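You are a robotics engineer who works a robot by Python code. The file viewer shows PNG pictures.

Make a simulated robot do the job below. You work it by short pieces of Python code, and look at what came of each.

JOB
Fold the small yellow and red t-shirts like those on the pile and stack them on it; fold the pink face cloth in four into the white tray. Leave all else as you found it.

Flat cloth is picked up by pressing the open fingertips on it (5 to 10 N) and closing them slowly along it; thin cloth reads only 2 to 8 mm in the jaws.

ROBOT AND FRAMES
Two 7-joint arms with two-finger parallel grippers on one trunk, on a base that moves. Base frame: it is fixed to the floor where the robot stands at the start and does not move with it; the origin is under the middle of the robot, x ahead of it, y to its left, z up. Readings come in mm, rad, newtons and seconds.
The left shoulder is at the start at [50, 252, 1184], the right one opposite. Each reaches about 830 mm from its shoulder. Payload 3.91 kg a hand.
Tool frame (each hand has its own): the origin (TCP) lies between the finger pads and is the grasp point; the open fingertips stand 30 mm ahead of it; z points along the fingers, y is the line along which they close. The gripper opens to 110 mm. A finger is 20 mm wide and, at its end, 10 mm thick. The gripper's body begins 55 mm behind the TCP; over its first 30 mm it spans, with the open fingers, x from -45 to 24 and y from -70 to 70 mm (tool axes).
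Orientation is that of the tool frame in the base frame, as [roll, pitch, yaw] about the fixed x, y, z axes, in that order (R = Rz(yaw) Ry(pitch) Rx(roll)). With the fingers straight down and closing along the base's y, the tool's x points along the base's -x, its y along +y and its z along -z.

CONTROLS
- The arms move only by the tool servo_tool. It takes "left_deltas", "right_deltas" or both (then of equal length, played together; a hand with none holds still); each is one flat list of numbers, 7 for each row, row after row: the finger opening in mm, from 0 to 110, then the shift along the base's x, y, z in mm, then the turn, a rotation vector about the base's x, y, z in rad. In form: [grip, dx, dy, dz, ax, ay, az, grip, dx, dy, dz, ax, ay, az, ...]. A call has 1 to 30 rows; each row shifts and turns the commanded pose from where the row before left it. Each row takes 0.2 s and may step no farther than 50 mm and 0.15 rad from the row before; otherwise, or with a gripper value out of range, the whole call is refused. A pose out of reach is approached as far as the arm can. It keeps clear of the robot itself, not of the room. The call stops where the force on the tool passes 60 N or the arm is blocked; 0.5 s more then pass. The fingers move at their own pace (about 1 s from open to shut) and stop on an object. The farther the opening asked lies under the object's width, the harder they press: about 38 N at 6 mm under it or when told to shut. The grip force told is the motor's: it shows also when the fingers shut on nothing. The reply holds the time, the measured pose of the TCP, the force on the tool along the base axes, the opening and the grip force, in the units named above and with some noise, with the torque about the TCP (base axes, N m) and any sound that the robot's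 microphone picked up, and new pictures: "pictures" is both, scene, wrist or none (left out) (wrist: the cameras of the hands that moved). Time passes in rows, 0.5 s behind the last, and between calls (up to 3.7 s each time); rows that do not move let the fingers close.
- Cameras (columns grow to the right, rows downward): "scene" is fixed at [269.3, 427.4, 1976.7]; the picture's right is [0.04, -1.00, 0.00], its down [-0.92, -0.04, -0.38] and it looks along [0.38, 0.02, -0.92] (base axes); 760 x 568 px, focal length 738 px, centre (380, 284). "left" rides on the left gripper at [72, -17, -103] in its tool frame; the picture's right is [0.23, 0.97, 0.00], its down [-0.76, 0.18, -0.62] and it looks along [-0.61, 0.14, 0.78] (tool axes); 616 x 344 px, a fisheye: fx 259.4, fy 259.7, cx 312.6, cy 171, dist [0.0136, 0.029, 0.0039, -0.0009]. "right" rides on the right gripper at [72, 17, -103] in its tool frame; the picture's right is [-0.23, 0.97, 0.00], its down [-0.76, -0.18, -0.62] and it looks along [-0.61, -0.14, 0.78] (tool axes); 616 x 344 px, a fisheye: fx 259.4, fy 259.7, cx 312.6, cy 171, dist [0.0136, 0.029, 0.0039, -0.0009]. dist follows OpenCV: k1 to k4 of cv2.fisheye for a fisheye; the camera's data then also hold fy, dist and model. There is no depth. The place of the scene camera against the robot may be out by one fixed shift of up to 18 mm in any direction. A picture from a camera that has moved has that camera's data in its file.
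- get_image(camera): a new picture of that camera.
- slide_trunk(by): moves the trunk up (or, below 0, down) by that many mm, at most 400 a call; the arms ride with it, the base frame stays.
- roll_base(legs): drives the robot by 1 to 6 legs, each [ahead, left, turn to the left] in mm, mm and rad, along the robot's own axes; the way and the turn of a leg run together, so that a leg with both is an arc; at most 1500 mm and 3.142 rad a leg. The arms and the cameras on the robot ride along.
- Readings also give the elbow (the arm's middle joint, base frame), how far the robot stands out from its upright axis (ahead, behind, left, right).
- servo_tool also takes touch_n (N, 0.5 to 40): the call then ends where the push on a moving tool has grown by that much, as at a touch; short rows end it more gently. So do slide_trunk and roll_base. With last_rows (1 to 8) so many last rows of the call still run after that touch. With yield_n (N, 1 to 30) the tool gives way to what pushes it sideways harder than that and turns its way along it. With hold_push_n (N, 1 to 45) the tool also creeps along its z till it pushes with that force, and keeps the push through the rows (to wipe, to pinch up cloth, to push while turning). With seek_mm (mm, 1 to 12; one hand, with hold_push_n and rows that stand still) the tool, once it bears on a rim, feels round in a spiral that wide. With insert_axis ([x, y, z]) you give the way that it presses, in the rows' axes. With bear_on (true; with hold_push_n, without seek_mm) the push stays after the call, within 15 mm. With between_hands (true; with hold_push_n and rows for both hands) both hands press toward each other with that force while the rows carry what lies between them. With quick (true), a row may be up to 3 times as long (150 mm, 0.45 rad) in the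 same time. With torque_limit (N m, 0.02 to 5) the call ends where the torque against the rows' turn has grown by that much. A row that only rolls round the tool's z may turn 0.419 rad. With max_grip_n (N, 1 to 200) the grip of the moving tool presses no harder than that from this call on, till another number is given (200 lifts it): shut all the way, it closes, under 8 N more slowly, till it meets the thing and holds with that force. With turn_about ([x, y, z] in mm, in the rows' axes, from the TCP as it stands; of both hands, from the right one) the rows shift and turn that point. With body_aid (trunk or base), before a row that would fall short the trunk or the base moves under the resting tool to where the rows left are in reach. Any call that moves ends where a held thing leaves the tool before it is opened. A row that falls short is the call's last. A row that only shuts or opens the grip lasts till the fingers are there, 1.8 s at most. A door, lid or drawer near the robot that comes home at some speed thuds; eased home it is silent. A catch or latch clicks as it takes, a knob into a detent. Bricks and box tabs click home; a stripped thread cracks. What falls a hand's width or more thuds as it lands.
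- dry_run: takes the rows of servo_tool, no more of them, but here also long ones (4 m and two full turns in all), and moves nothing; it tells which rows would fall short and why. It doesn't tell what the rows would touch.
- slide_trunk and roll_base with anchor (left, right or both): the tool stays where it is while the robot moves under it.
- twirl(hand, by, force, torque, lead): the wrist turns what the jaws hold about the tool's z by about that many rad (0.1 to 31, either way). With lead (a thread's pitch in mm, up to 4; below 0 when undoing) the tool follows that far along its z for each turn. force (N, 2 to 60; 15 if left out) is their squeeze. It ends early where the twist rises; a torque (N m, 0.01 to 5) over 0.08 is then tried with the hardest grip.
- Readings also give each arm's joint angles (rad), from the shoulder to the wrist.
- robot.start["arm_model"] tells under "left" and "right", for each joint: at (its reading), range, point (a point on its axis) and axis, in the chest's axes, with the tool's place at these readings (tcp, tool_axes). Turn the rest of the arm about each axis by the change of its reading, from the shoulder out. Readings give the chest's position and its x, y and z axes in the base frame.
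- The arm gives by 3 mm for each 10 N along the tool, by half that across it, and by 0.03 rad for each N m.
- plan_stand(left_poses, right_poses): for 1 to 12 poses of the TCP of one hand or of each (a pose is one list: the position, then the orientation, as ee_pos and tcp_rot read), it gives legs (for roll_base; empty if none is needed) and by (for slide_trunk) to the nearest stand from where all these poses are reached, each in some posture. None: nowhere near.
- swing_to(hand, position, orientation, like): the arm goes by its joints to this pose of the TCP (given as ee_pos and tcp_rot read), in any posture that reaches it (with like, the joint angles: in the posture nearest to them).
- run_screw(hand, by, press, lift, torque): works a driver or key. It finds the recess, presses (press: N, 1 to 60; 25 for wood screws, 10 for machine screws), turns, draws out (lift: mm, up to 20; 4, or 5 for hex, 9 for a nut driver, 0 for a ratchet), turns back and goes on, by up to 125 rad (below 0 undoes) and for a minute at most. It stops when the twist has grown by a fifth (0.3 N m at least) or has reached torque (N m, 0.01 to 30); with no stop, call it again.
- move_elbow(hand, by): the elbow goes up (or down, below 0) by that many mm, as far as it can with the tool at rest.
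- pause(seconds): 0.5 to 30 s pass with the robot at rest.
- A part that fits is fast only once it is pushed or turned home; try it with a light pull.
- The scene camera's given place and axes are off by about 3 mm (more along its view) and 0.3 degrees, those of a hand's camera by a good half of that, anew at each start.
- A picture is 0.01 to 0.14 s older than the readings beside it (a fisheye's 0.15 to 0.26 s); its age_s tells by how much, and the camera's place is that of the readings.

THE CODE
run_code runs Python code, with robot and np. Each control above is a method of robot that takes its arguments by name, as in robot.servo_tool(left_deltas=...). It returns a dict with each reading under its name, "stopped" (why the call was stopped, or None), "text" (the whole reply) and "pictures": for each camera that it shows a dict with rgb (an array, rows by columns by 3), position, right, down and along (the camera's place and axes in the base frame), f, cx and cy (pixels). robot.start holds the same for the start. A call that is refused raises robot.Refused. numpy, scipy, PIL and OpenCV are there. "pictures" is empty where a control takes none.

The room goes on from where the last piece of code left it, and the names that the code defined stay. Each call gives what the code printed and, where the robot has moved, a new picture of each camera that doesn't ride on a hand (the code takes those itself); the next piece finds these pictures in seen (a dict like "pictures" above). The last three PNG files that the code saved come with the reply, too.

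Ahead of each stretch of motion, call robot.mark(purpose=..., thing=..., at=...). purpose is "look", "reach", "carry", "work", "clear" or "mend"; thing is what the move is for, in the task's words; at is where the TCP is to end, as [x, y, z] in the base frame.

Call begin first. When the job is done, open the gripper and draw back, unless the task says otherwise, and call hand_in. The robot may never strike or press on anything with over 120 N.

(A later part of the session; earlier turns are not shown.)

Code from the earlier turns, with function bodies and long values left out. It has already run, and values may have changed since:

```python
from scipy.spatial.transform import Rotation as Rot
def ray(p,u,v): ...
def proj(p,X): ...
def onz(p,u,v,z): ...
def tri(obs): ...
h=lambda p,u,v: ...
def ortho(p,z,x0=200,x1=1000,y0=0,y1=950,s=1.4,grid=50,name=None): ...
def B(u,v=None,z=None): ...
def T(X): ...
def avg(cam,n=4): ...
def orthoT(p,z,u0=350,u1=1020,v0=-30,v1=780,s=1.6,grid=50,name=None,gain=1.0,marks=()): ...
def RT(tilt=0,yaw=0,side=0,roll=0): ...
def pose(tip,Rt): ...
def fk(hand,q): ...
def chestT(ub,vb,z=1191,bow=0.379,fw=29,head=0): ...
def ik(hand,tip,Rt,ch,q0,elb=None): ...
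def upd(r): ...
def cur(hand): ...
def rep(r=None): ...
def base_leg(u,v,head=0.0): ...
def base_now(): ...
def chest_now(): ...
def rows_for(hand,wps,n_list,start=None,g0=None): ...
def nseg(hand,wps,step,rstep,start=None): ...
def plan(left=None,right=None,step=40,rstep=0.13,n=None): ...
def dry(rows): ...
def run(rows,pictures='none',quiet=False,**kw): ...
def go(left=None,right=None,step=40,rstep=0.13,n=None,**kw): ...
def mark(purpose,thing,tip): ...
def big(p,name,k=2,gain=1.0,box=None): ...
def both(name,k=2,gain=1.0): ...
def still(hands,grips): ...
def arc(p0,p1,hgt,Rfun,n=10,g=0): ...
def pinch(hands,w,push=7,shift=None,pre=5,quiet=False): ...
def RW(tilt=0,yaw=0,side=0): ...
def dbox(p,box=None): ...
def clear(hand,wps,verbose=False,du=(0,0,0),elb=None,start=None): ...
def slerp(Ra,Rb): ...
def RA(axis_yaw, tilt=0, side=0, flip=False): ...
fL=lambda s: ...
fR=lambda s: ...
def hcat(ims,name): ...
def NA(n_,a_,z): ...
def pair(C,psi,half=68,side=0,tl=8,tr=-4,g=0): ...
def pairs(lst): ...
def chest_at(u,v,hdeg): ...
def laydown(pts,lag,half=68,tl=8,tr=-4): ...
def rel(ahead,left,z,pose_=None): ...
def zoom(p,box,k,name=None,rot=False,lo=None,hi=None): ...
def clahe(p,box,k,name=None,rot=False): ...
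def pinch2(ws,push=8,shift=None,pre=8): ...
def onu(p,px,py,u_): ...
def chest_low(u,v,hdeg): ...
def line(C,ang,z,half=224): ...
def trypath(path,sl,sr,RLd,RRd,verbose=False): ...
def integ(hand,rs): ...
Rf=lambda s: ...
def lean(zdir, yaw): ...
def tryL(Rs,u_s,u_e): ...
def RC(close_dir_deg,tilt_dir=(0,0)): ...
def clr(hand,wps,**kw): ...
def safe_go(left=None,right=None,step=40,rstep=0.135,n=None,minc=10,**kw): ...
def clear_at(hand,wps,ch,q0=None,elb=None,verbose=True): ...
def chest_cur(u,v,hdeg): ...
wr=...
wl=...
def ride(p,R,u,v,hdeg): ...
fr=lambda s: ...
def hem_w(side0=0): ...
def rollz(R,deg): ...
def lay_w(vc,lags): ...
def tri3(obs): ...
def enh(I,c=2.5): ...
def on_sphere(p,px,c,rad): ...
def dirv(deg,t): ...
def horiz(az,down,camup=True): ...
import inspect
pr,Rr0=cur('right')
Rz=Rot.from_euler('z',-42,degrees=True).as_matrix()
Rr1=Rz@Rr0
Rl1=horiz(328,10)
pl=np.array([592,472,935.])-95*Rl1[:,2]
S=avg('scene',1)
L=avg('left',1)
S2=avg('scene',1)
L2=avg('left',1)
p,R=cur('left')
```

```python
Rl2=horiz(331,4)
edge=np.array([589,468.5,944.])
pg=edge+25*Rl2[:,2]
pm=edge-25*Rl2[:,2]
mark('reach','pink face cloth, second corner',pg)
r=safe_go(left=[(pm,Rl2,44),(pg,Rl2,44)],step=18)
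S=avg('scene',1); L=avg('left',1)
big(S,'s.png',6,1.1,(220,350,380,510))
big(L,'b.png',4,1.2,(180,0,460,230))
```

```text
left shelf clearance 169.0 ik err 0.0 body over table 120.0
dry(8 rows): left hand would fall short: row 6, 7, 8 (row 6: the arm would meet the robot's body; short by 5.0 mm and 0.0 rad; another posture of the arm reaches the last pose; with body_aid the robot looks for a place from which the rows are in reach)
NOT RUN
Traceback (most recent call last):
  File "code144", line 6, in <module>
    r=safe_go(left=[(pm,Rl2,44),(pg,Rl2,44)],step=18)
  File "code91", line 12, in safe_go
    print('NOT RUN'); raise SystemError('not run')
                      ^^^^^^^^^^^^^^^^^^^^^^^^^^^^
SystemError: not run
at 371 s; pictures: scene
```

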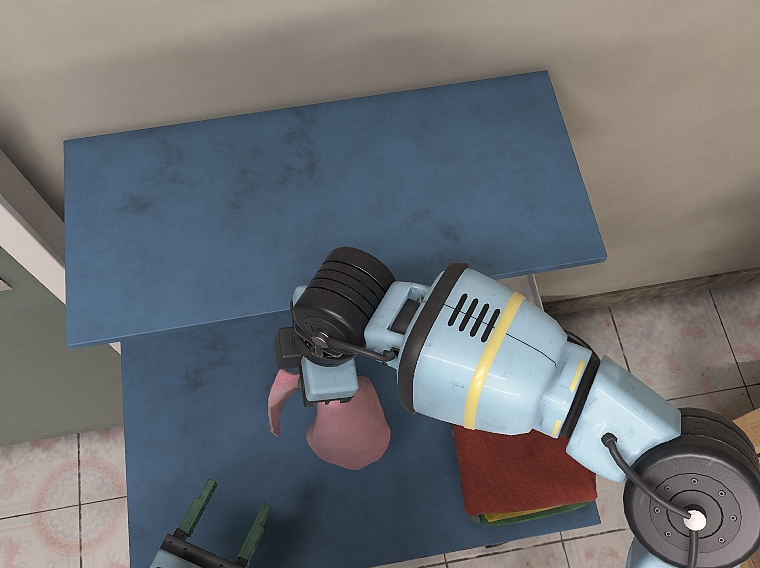

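```python
for az,dn in [(331,10),(325,4),(325,10),(320,8),(315,8),(328,16),(322,16)]:
    Rl2=horiz(az,dn)
    pg=edge+25*Rl2[:,2]; pm=edge-25*Rl2[:,2]
    rows=plan(left=[(pm,Rl2,44),(pg,Rl2,44)],step=18)
    print(az,dn); dry(rows)
print(base_now(),chest_now())
```

```text
331 10
dry(7 rows): left hand would fall short: row 3, 4, 5, 6, 7 (row 3: the arm would meet the robot's body; short by 9.0 mm and 0.0 rad; another posture of the arm reaches the last pose; with body_aid the robot looks for a place from which the rows are in reach)
325 4
dry(8 rows): every row is in reach
325 10
dry(7 rows): every row is in reach
320 8
dry(8 rows): every row is in reach
315 8
dry(8 rows): every row is in reach
328 16
dry(8 rows): left hand would fall short: row 4, 5, 6, 7, 8 (row 4: the arm would meet the robot's body; short by 10.0 mm and 0.017 rad; another posture of the arm reaches the last pose; with body_aid the robot looks for a place from which the rows are in reach)
322 16
dry(8 rows): every row is in reach
(array([107.5, 455. ]), np.float64(-0.035)) (array([ 130.61,  452.  , 1210.5 ]), array([[ 0.95,  0.04,  0.32],
       [-0.04,  1.  , -0.01],
       [-0.32,  0.  ,  0.95]]))
at 371 s; pictures: scene
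```

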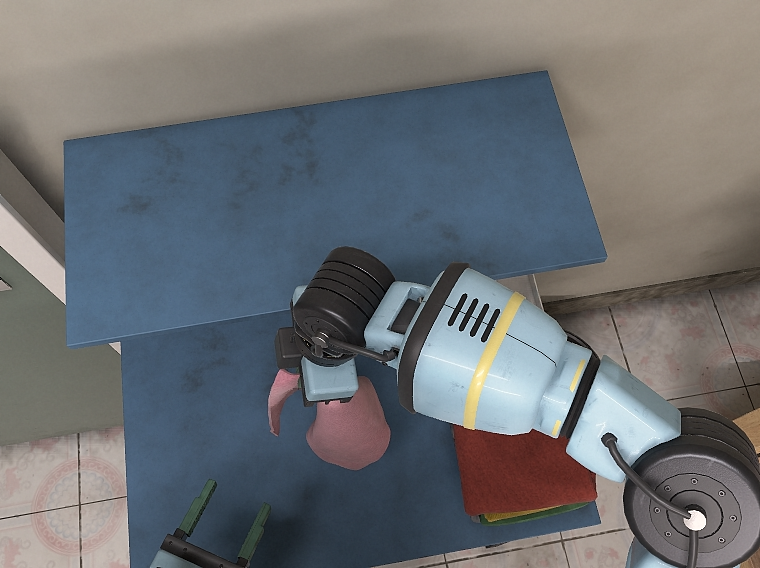

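```python
Rl2=horiz(324,5)
edge=np.array([589.5,469.5,944.])
pg=edge+25*Rl2[:,2]; pm=edge-25*Rl2[:,2]
mark('reach','pink face cloth, second corner',pg)
r=safe_go(left=[(pm,Rl2,44),(pg,Rl2,44)],step=18)
S=avg('scene',1); L=avg('left',1)
big(S,'s.png',6,1.1,(220,350,380,510))
big(L,'b.png',4,1.2,(180,0,460,230))
```

```text
left shelf clearance 159.0 ik err 0.0 body over table 121.0
dry(7 rows): every row is in reach
stopped: None | t 373.2 | []
left tip [610.2 455.5 942.1] z [ 0.8  -0.59 -0.09] y [-0.59 -0.81 -0.  ] F [-0.1  0.7 -0.4] w 43.7 gf 0.0 elb [157. 687. 870.] q [ 0.24 -0.02 -0.33  2.05 -2.63  0.56 -0.52]
right tip [ 594.6  401.2 1161.4] z [-0.01  0.24 -0.97] y [-1.   -0.    0.01] F [-0.2  0.5 -0.7] w 4.4 gf 37.7 elb [ 398.  114. 1400.] q [ 2.59  0.31 -2.05  1.5  -0.74  1.24  2.47]
["left joints allow a turn about the tool's z of: [2.793, -0.175]"]
at 374 s; pictures: scene, s.png, b.png
```

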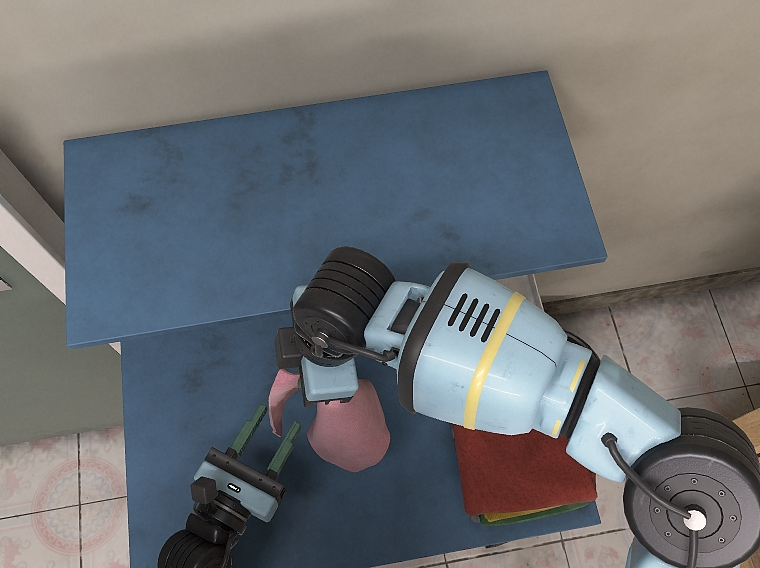

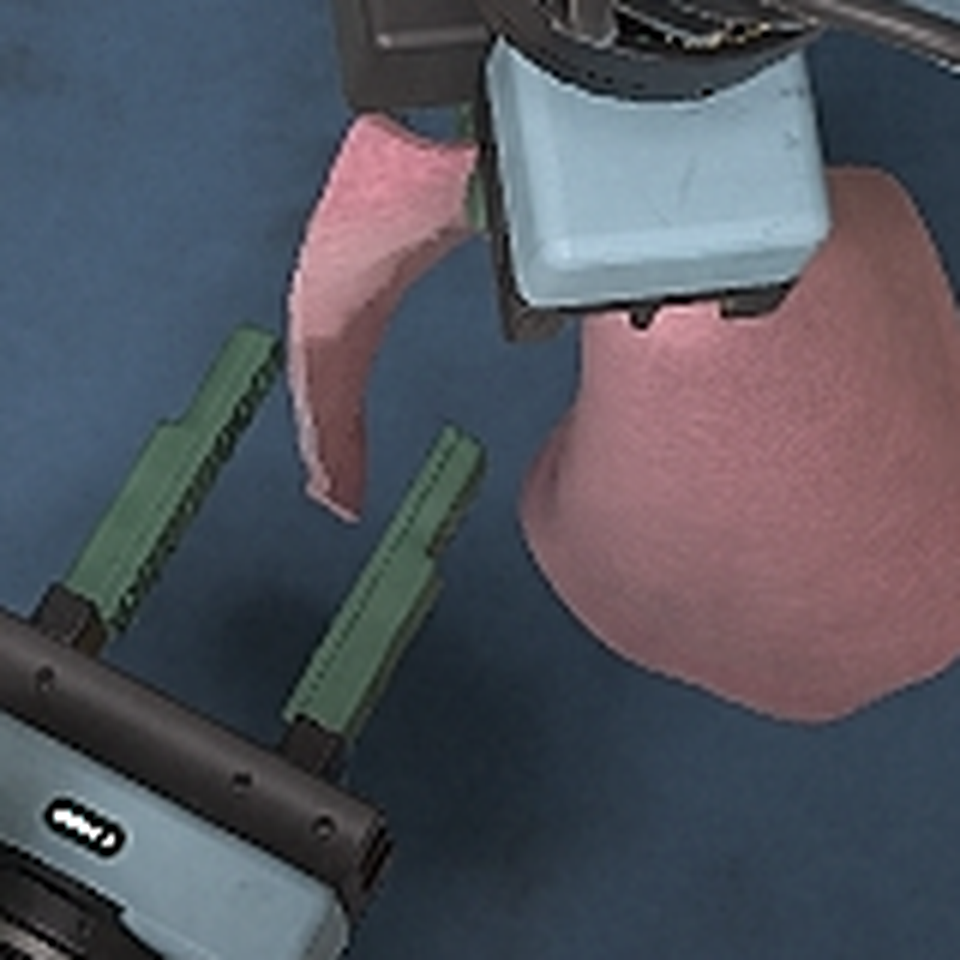

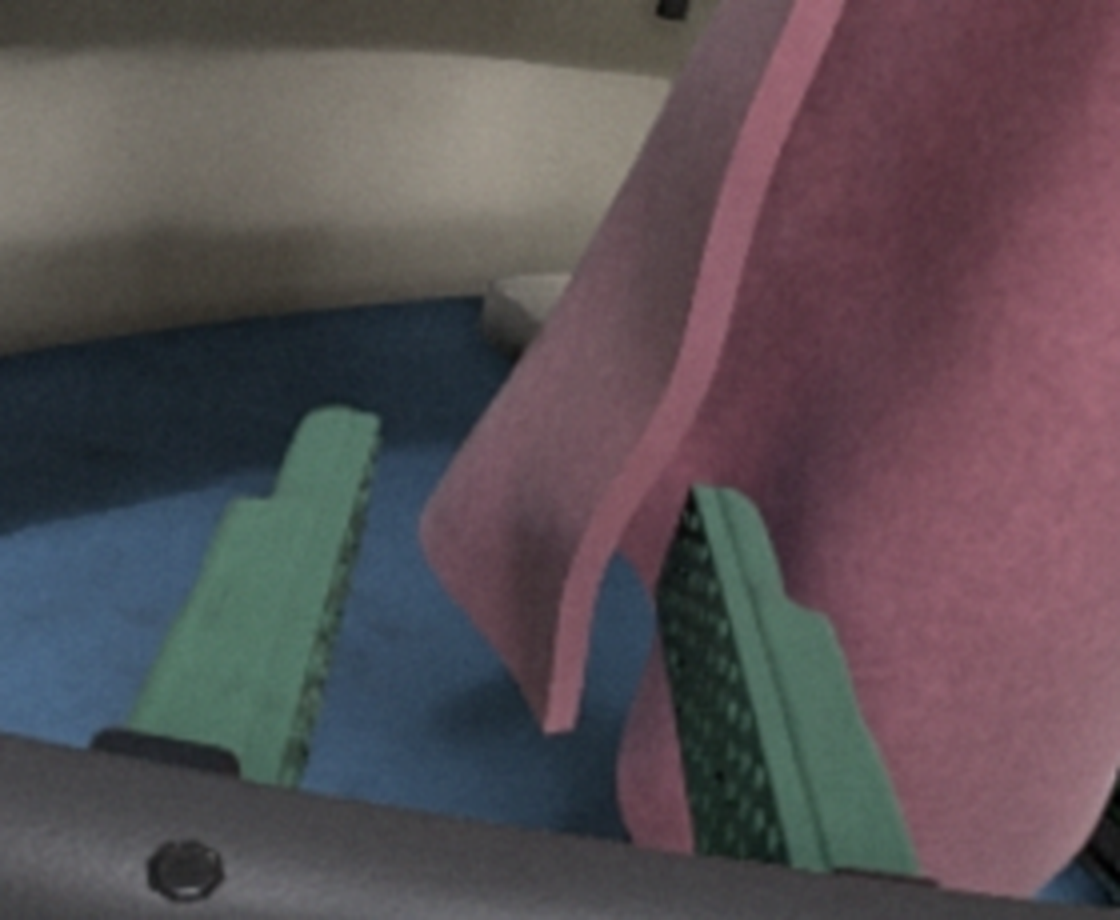

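```python
p,R=cur('left')
c,e=tri3([(L2,316.1,90.3),(L,320,183.3)]); print(c,e,(c-p)@R)
c,e=tri3([(S,220+352/6-0.4,350+518/6-0.4),(L,320,183.3)]); print(c,e,(c-p)@R)
c,e=tri3([(S,220+315/6-0.4,350+490/6-0.4),(L,180+605/4,540/4)]); print(c,e,(c-p)@R)
for s in (-1,1):
    q=p+s*26*R[:,1]+10*R[:,0]
    print(q, (proj(S,B(q))-[220,350])*6 , (proj(L,B(q))-[180,0])*4)
```

```text
[580.1 471.5 930.3] [2.7, 2.7] [-14.67   4.92 -32.56]
[580.1 467.1 928.9] [0.8, 0.8] [-15.83   8.47 -29.85]
[580.4 471.3 962.1] [0.4, 0.4] [ 17.04   4.85 -34.96]
[626.25 475.95 952.1 ] [274.85 306.2 ] [364.29 415.26]
[595.49 434.02 952.02] [468.71 403.8 ] [719.5  490.16]
at 374 s; pictures: none, as the robot has not moved
```

```python
r=run({'left_deltas':[0,0,0,0,0,0,0]}) if False else None
r=robot.servo_tool(left_deltas=[0,0,0,0,0,0,0]); upd(r); rep(r)
pl0,Rl0=cur('left'); pr0,Rr0=cur('right')
Rl1=lean(dirv(270,22),90); Rr1=lean(dirv(90,42),90)
print(Rl1.round(2),Rr1.round(2))
def stretch(pr1,pl1,Rl1,Rr1,n=10):
    wl=[];wr=[]
    d0=pl0-pr0; d1=pl1-pr1
    for t in np.linspace(0,1,n+1)[1:]:
        pr=pr0+(pr1-pr0)*t
        a=d0/np.linalg.norm(d0); b=d1/np.linalg.norm(d1)
        om=np.arccos(a@b); d=(np.sin((1-t)*om)*a+np.sin(t*om)*b)/np.sin(om)
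        Ln=np.linalg.norm(d0)*(1-t)+np.linalg.norm(d1)*t-12*np.sin(np.pi*t)
        wl.append((pr+d*Ln,slerp(Rl0,Rl1,t),0)); wr.append((pr,slerp(Rr0,Rr1,t),0))
    return wl,wr
wl,wr=stretch(np.array([545,360,1105.]),np.array([545,585,1118.]),Rl1,Rr1,n=14)
rows=plan(left=wl,right=wr); dry(rows)
print(clr('left',wl),clr('right',wr))
```

```text
stopped: None | t 374.4 | []
left tip [610.  455.3 941.9] z [ 0.8  -0.59 -0.09] y [-0.59 -0.81 -0.  ] F [-0.2  0.7 -0.6] w 3.0 gf 37.8 elb [156. 687. 870.] q [ 0.24 -0.02 -0.33  2.05 -2.63  0.56 -0.52]
right tip [ 594.7  401.2 1161.5] z [-0.01  0.24 -0.97] y [-1.   -0.    0.01] F [-0.3  0.5 -0.9] w 4.4 gf 38.3 elb [ 398.  113. 1400.] q [ 2.59  0.31 -2.05  1.5  -0.74  1.24  2.47]
[[-0.   -1.   -0.  ]
 [-0.93  0.   -0.37]
 [ 0.37 -0.   -0.93]] [[-0.   -1.    0.  ]
 [-0.74  0.    0.67]
 [-0.67  0.   -0.74]]
Traceback (most recent call last):
  File "code148", line 16, in <module>
    wl,wr=stretch(np.array([545,360,1105.]),np.array([545,585,1118.]),Rl1,Rr1,n=14)
          ~~~~~~~^^^^^^^^^^^^^^^^^^^^^^^^^^^^^^^^^^^^^^^^^^^^^^^^^^^^^^^^^^^^^^^^^^
  File "code148", line 14, in stretch
    wl.append((pr+d*Ln,slerp(Rl0,Rl1,t),0)); wr.append((pr,slerp(Rr0,Rr1,t),0))
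                       ~~~~~^^^^^^^^^^^
TypeError: slerp() takes 2 positional arguments but 3 were given
at 375 s; pictures: scene
```

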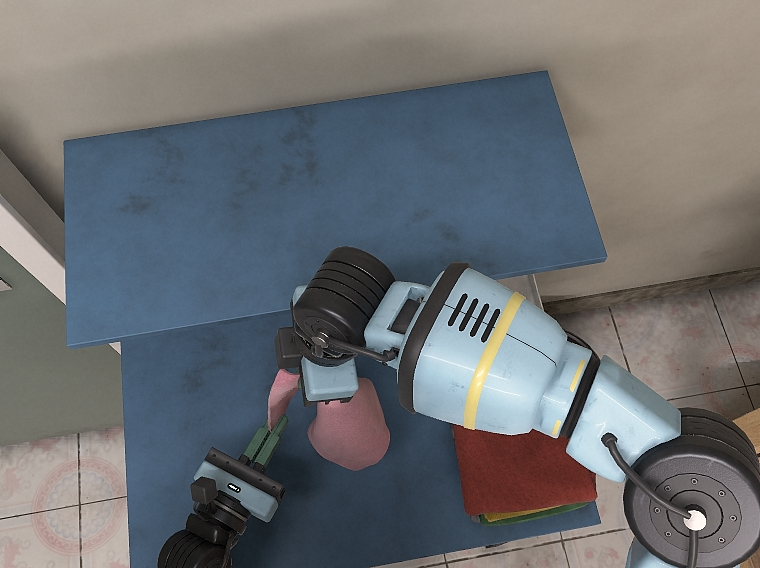

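```python
def sl(R0,R1,t): 
    return (Rot.from_rotvec(t*Rot.from_matrix(R1@R0.T).as_rotvec())).as_matrix()@R0
def stretch(pr1,pl1,Rl1,Rr1,n=10):
    wl=[];wr=[]
    d0=pl0-pr0; d1=pl1-pr1
    for t in np.linspace(0,1,n+1)[1:]:
        pr=pr0+(pr1-pr0)*t**1.5
        a=d0/np.linalg.norm(d0); b=d1/np.linalg.norm(d1)
        om=np.arccos(a@b); d=(np.sin((1-t)*om)*a+np.sin(t*om)*b)/np.sin(om)
        Ln=np.linalg.norm(d0)*(1-t)+np.linalg.norm(d1)*t-10*np.sin(np.pi*t)
        wl.append((pr+d*Ln,sl(Rl0,Rl1,t),0)); wr.append((pr,sl(Rr0,Rr1,t),0))
    return wl,wr
wl,wr=stretch(np.array([560,360,1085.]),np.array([560,585,1098.]),Rl1,Rr1,n=14)
rows=plan(left=wl,right=wr); dry(rows)
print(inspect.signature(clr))
print(clr('left',wl),clr('right',wr))
```

```text
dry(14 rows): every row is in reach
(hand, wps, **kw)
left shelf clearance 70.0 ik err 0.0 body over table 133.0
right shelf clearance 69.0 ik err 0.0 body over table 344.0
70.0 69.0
at 375 s; pictures: scene
```

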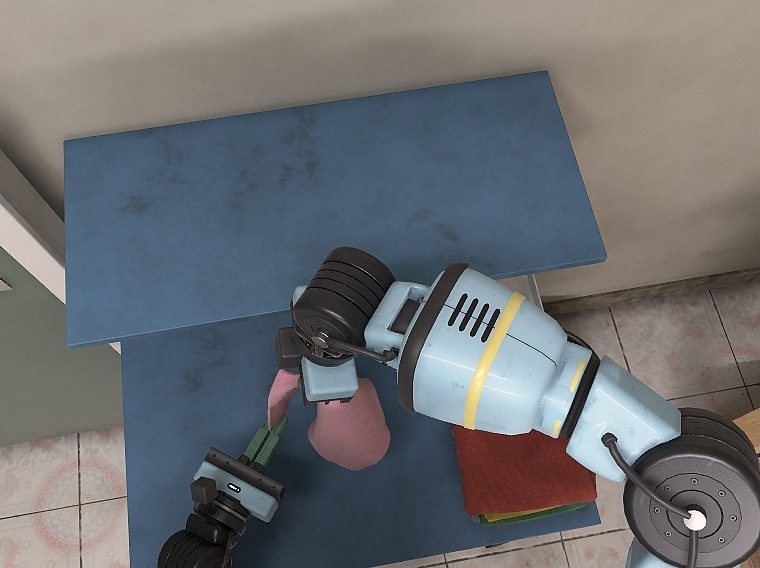

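```python
wl,wr=stretch(np.array([505,410,1075.]),np.array([505,635,1088.]),Rl1,Rr1,n=15)
mark('work','pink face cloth, spread between both hands',wl[-1][0])
r=safe_go(left=wl,right=wr)
robot.pause(seconds=2)
S=avg('scene',1); L=avg('left',1); Rr=avg('right',1)
big(S,'s.png',3,1.1,(80,300,420,568))
big(L,'b.png',2,1.2); big(Rr,'c.png',2,1.2)
```

```text
left shelf clearance 96.0 ik err 0.0 body over table 132.0
right shelf clearance 99.0 ik err 0.0 body over table 334.0
dry(15 rows): every row is in reach
stopped: None | t 378.2 | []
left tip [ 505.2  635.2 1087.3] z [-0.   -0.38 -0.93] y [-1.  0. -0.] F [ 0.  -0.4 -0.7] w 3.0 gf 37.8 elb [ 384.  929. 1102.] q [ 1.36  0.83 -0.58  2.15 -1.43  1.87 -0.33]
right tip [ 504.5  409.6 1074.7] z [-0.    0.67 -0.74] y [-1.  0.  0.] F [-0.1  1.3 -0.6] w 4.4 gf 37.9 elb [ 375.   -3. 1327.] q [ 2.43  0.7  -2.08  2.1  -0.86  0.59  2.51]
["left joints allow a turn about the tool's z of: [2.618, -3.316]", "right joints allow a turn about the tool's z of: [1.396, -5.76]"]
at 381 s; pictures: scene, s.png, b.png, c.png
```

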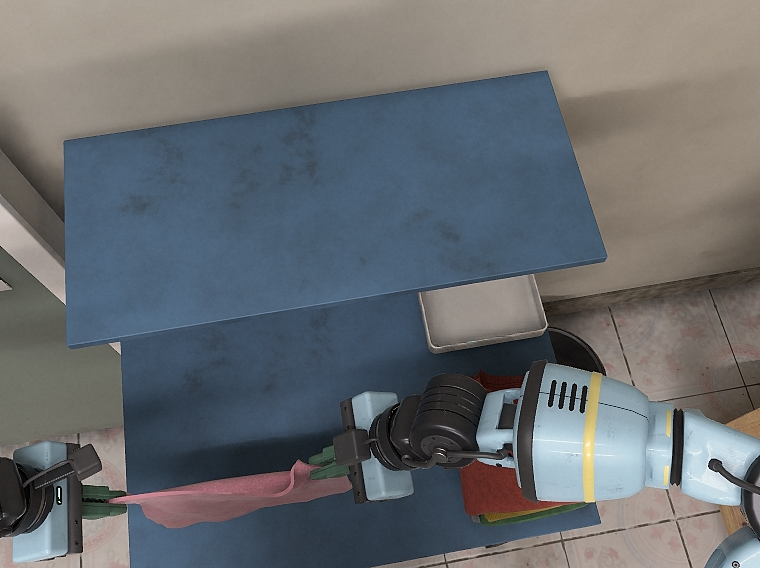

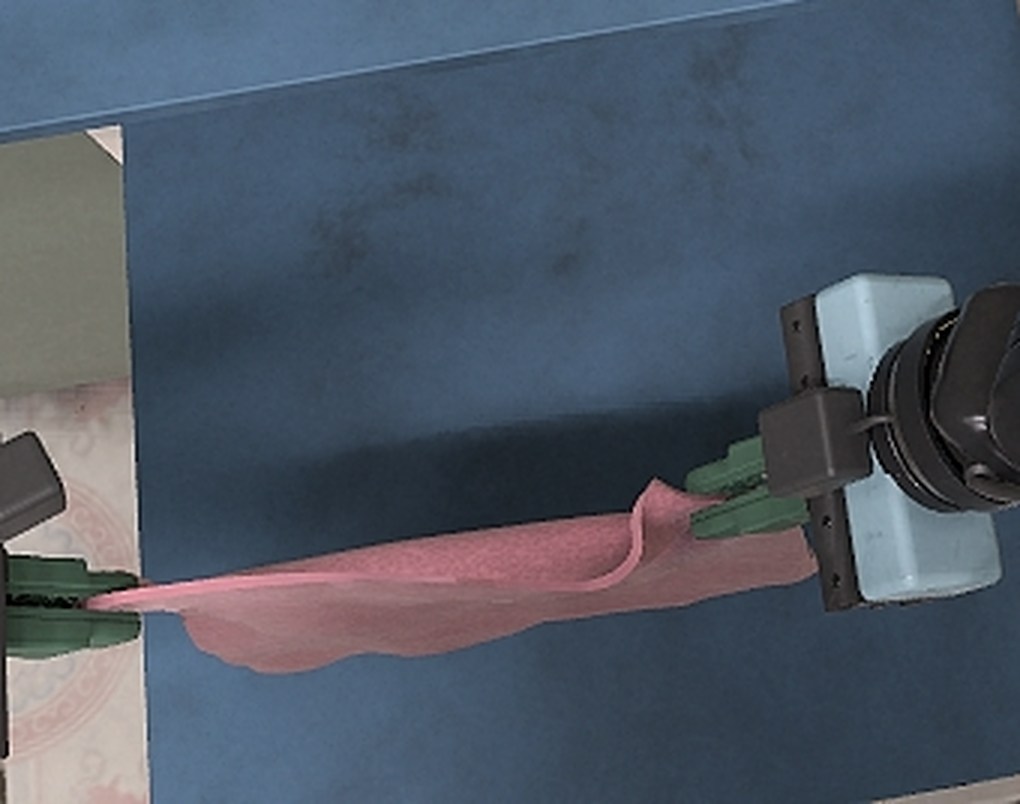

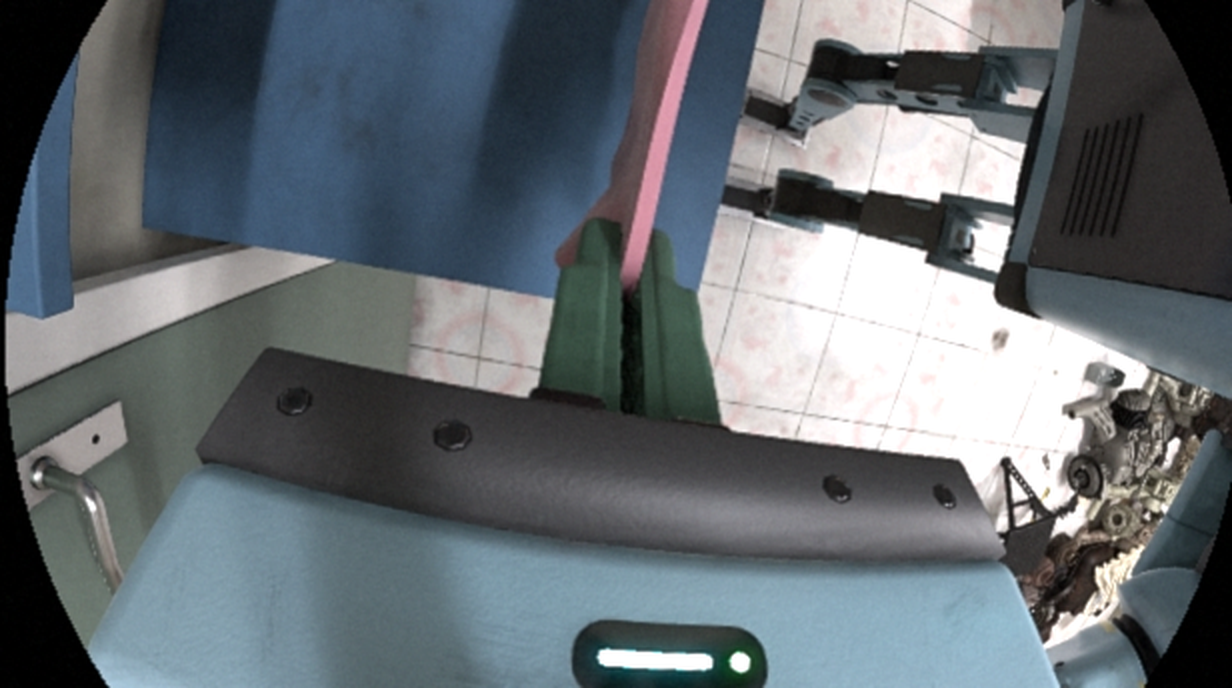

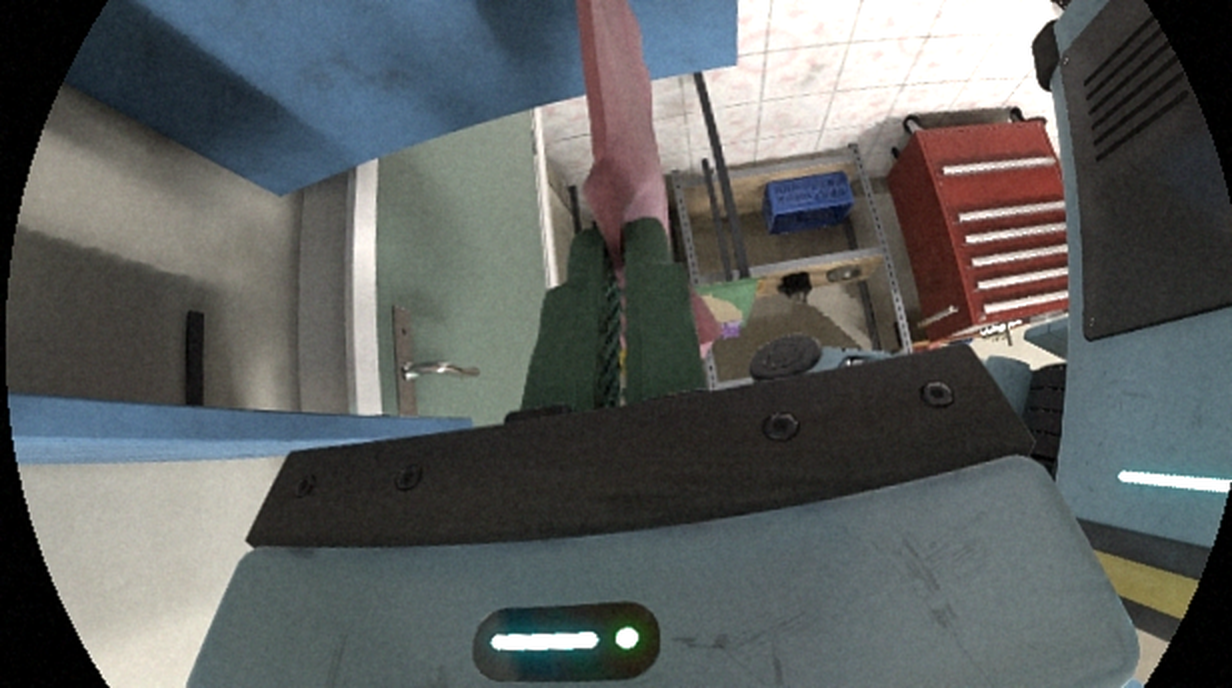

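```python
def tiltf(R,deg):  # fingers swing toward +u
    return Rot.from_euler('y',-deg,degrees=True).as_matrix()@R
print(tiltf(Rl1,30)[:,2])
lay=[(492,1050,0),(505,1028,0),(535,1002,0),(570,972,0),(600,944,3),(622,918,8)]
back=[(600,905,14),(565,880,20),(535,845,26),(518,812,30),(515,795,30)]
def W(path,dv=0):
    wl=[(np.array([u,635.+dv,z]),tiltf(Rl1,t),0) for u,z,t in path]
    wr=[(np.array([u,409.+dv,z-12 if z>830 else z-4]),tiltf(Rr1,t),0) for u,z,t in path]
    return wl,wr
wl,wr=W(lay+back)
rows=plan(left=wl,right=wr,step=25); dry(rows)
clr('left',wl);clr('right',wr)
```

```text
[ 0.46 -0.37 -0.8 ]
dry(21 rows): every row is in reach
left shelf clearance 31.0 ik err 0.0 body over table 33.0
right shelf clearance 37.0 ik err 0.0 body over table 14.0
at 382 s; pictures: scene
```

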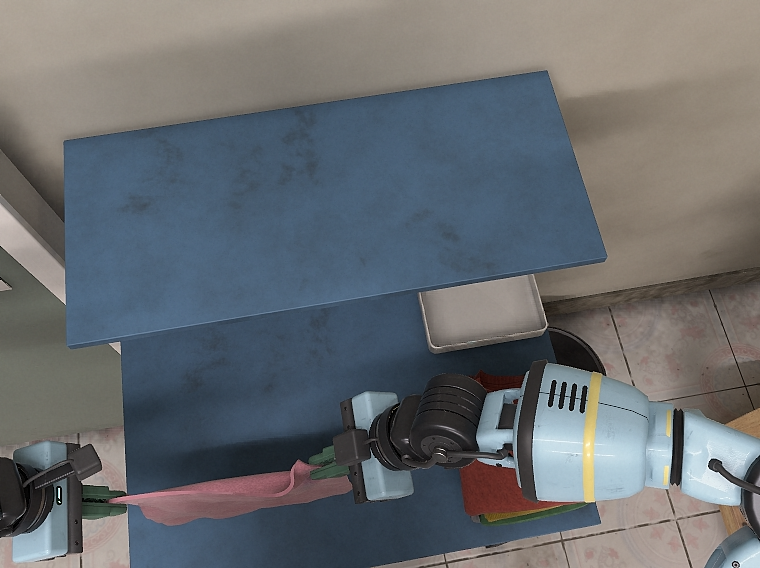

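```python
lay=[(482,1052,0),(492,1038,0),(520,1024,0),(552,1002,0),(578,976,0)]
wl,wr=W(lay)
mark('work','pink face cloth, first fold',wl[-1][0])
r=safe_go(left=wl,right=wr,step=20)
S=avg('scene',1); L=avg('left',1); Rr=avg('right',1)
big(S,'s.png',3,1.1,(80,300,420,568))
big(L,'b.png',2,1.2); big(Rr,'c.png',2,1.2)
```

```text
left shelf clearance 51.0 ik err 0.0 body over table 258.0
right shelf clearance 50.0 ik err 0.0 body over table 223.0
dry(10 rows): every row is in reach
stopped: None | t 384.1 | []
left tip [578.8 634.7 976. ] z [ 0.   -0.37 -0.93] y [-1.  0. -0.] F [-0.2 -0.5 -0.6] w 3.0 gf 38.5 elb [ 375.  926. 1079.] q [ 1.27  0.83 -0.81  1.91 -1.66  1.63 -0.63]
right tip [578.4 408.7 964.6] z [-0.    0.67 -0.74] y [-1. -0.  0.] F [-0.4  1.5 -0.9] w 4.4 gf 38.4 elb [ 421.   24. 1247.] q [ 2.1   0.59 -2.06  1.78 -0.88  0.58  2.25]
["left joints allow a turn about the tool's z of: [2.269, -3.665]", "right joints allow a turn about the tool's z of: [1.571, -5.411]"]
at 385 s; pictures: scene, s.png, b.png, c.png
```

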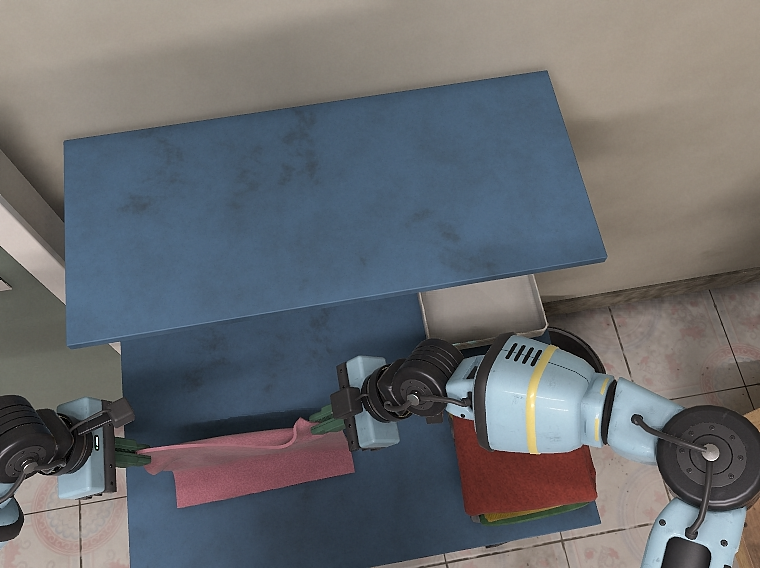

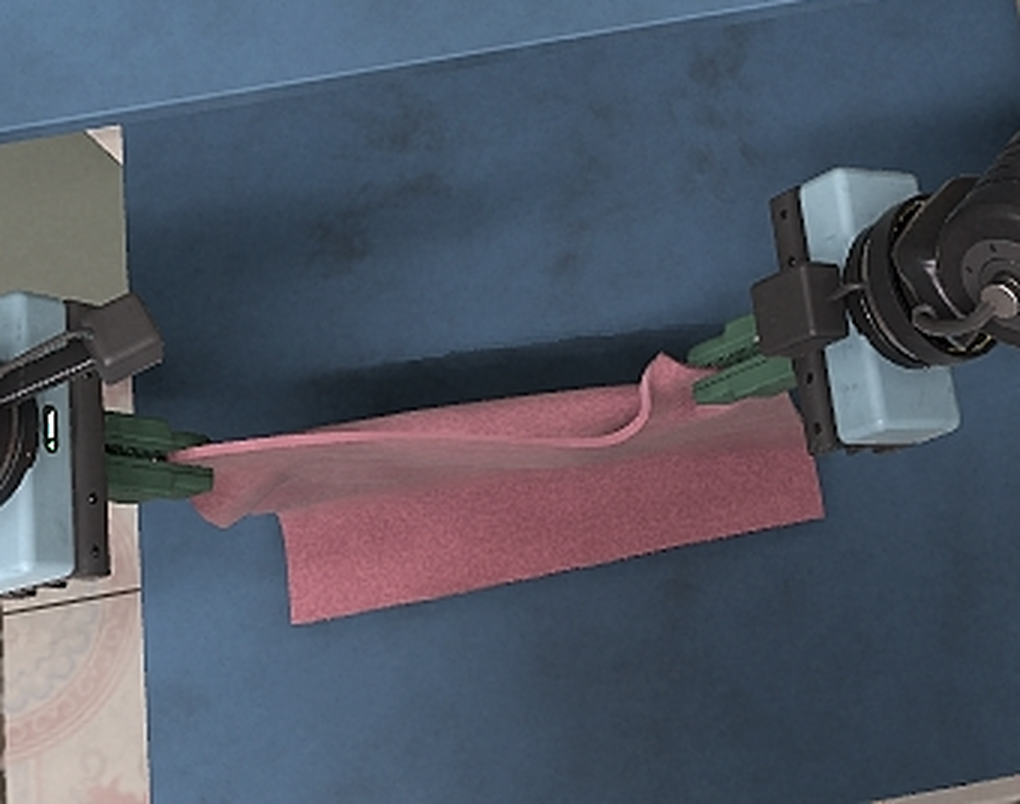

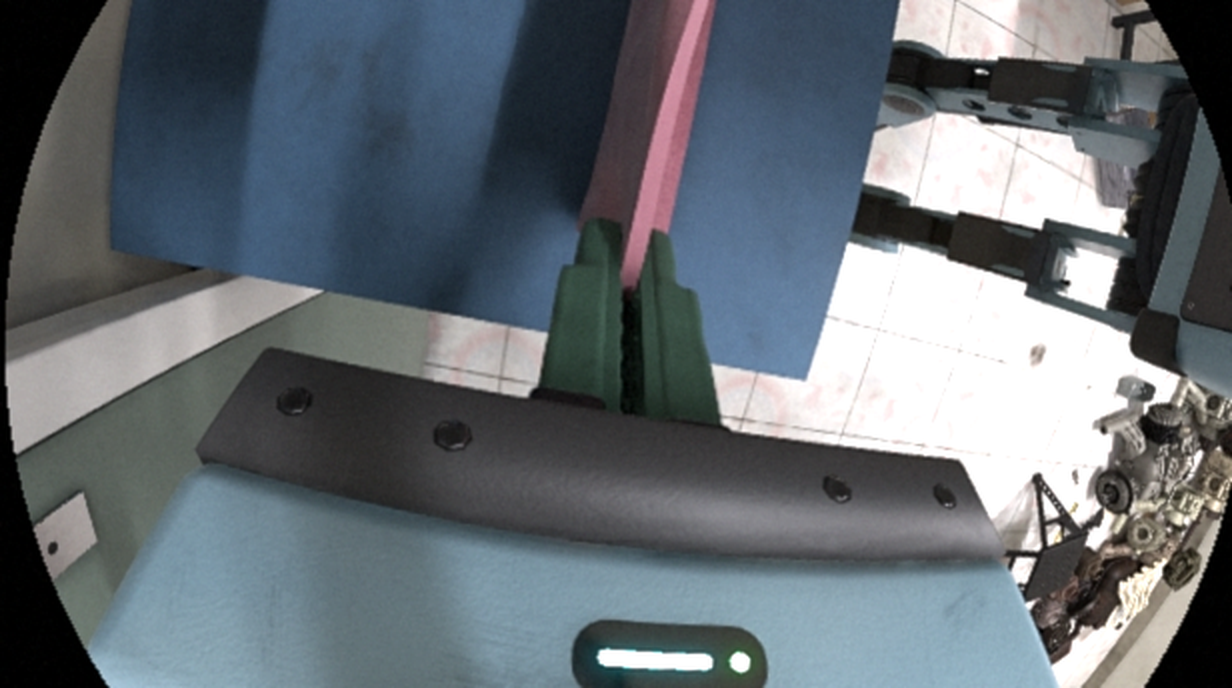

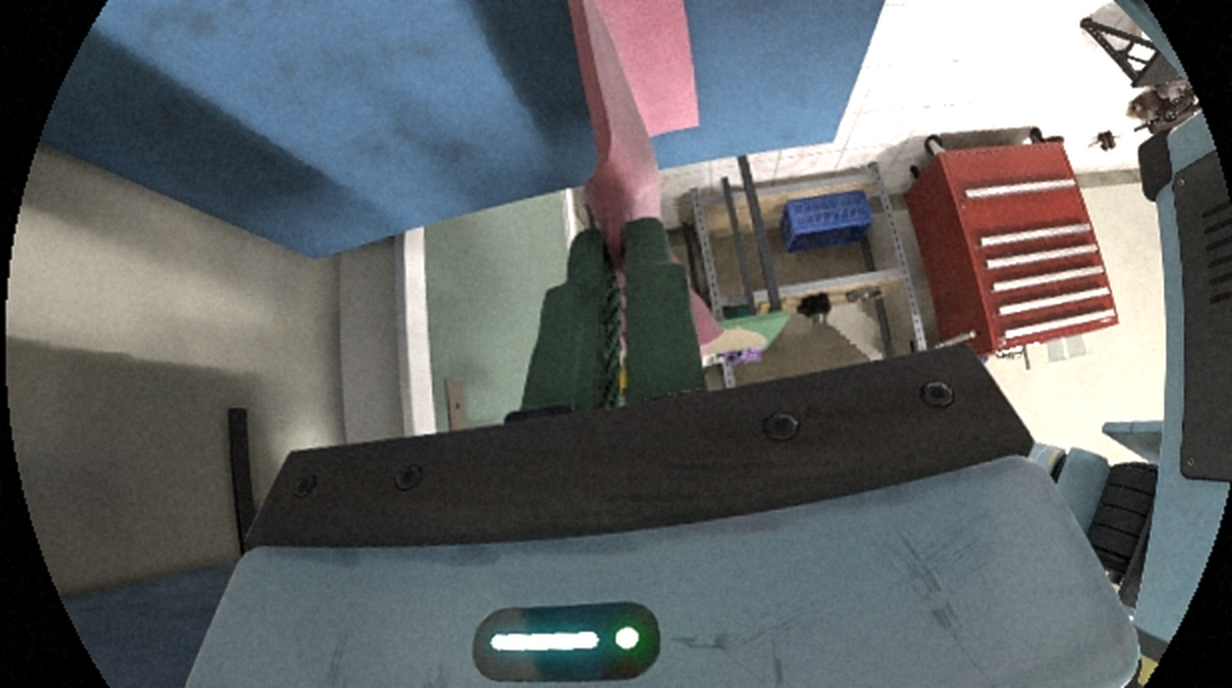

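```python
for px in [(80+293/3-.3,300+623/3-.3),(80+822/3-.3,300+517/3-.3)]:
    print(T(onz(S,*px,781)))
print(T(onz(Rr,349,62.5,781)))
def scene_ortho(z=783,u0=430,u1=720,v0=330,v1=720,name='s.png',s=3,S_=None):
    S_=S_ or avg('scene',2)
    orthoT(S_,z,u0,u1,v0,v1,s,20,name,1.15); return S_
_=scene_ortho()
```

```text
[527.61 650.2  781.  ]
[533.75 370.78 781.  ]
[527.57 637.59 781.  ]
at 385 s; pictures: s.png
```

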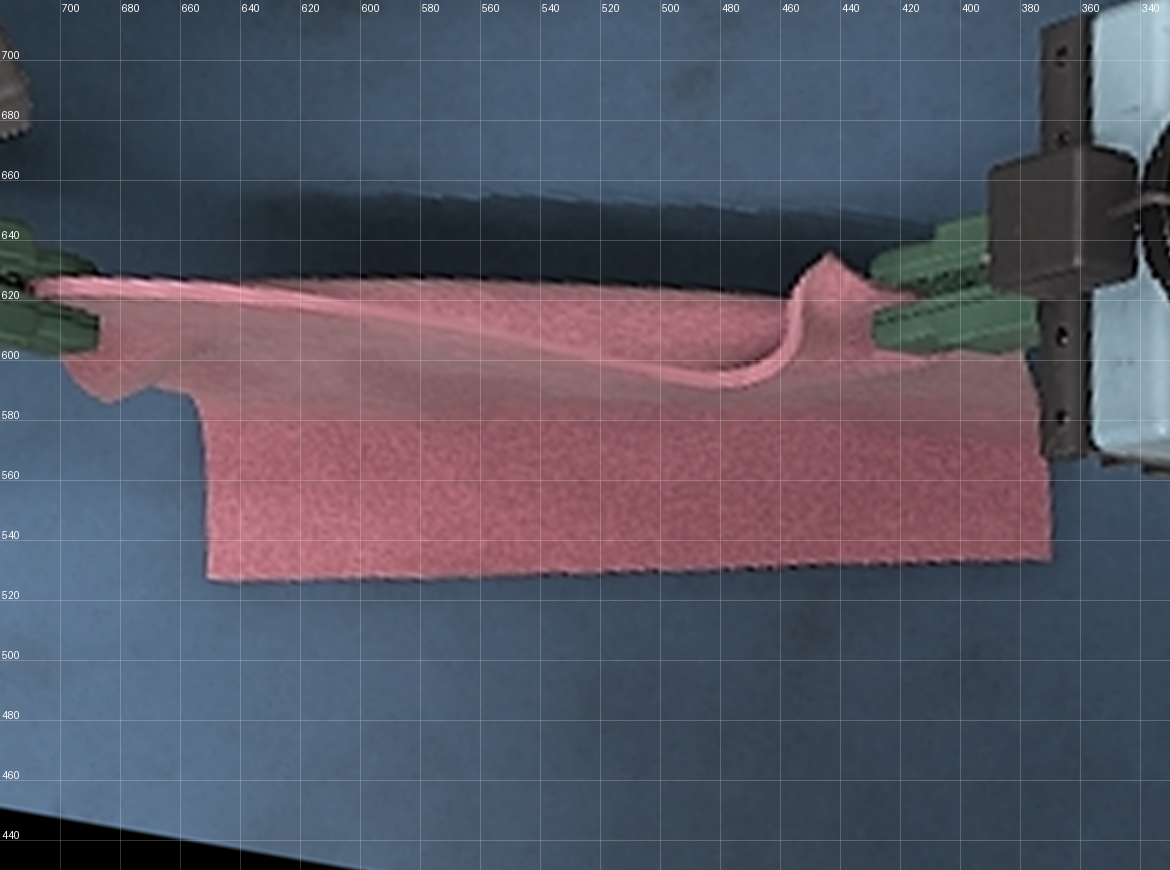

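```python
path=[(606,948,5),(626,920,13),(626,896,18),(608,872,22),(585,846,26),(570,826,28)]
wl=[(np.array([u,634.,z]),tiltf(Rl1,t),0) for u,z,t in path]
wr=[(np.array([u+4+8*i/5,408.,z-12+4*i/5]),tiltf(Rr1,t),0) for i,(u,z,t) in enumerate(path)]
mark('work','pink face cloth, first fold',wl[-1][0])
r=safe_go(left=wl,right=wr,step=20)
S=avg('scene',2); L=avg('left',2); Rr=avg('right',2)
_=scene_ortho(S_=S)
big(L,'b.png',2,1.2); big(Rr,'c.png',2,1.2)
```

```text
left shelf clearance 35.0 ik err 0.0 body over table 67.0
right shelf clearance 31.0 ik err 0.0 body over table 44.0
dry(13 rows): every row is in reach
stopped: None | t 388.5 | []
left tip [568.8 634.  826.8] z [ 0.44 -0.37 -0.82] y [-0.88 -0.01 -0.47] F [-0.4 -0.3  0.1] w 3.0 gf 38.1 elb [ 280.  956. 1024.] q [ 0.8   0.95 -0.91  2.1  -2.39  0.98 -0.64]
right tip [581.9 408.4 818. ] z [ 0.35  0.67 -0.66] y [-0.88 -0.   -0.47] F [-0.6  1.3 -1.2] w 4.1 gf 37.1 elb [ 456.   91. 1215.] q [ 2.01  0.34 -2.56  1.81 -0.76 -0.34  1.77]
["left joints allow a turn about the tool's z of: [3.491, -4.712]", "right joints allow a turn about the tool's z of: [4.538, -4.712]"]
at 389 s; pictures: scene, s.png, b.png, c.png
```

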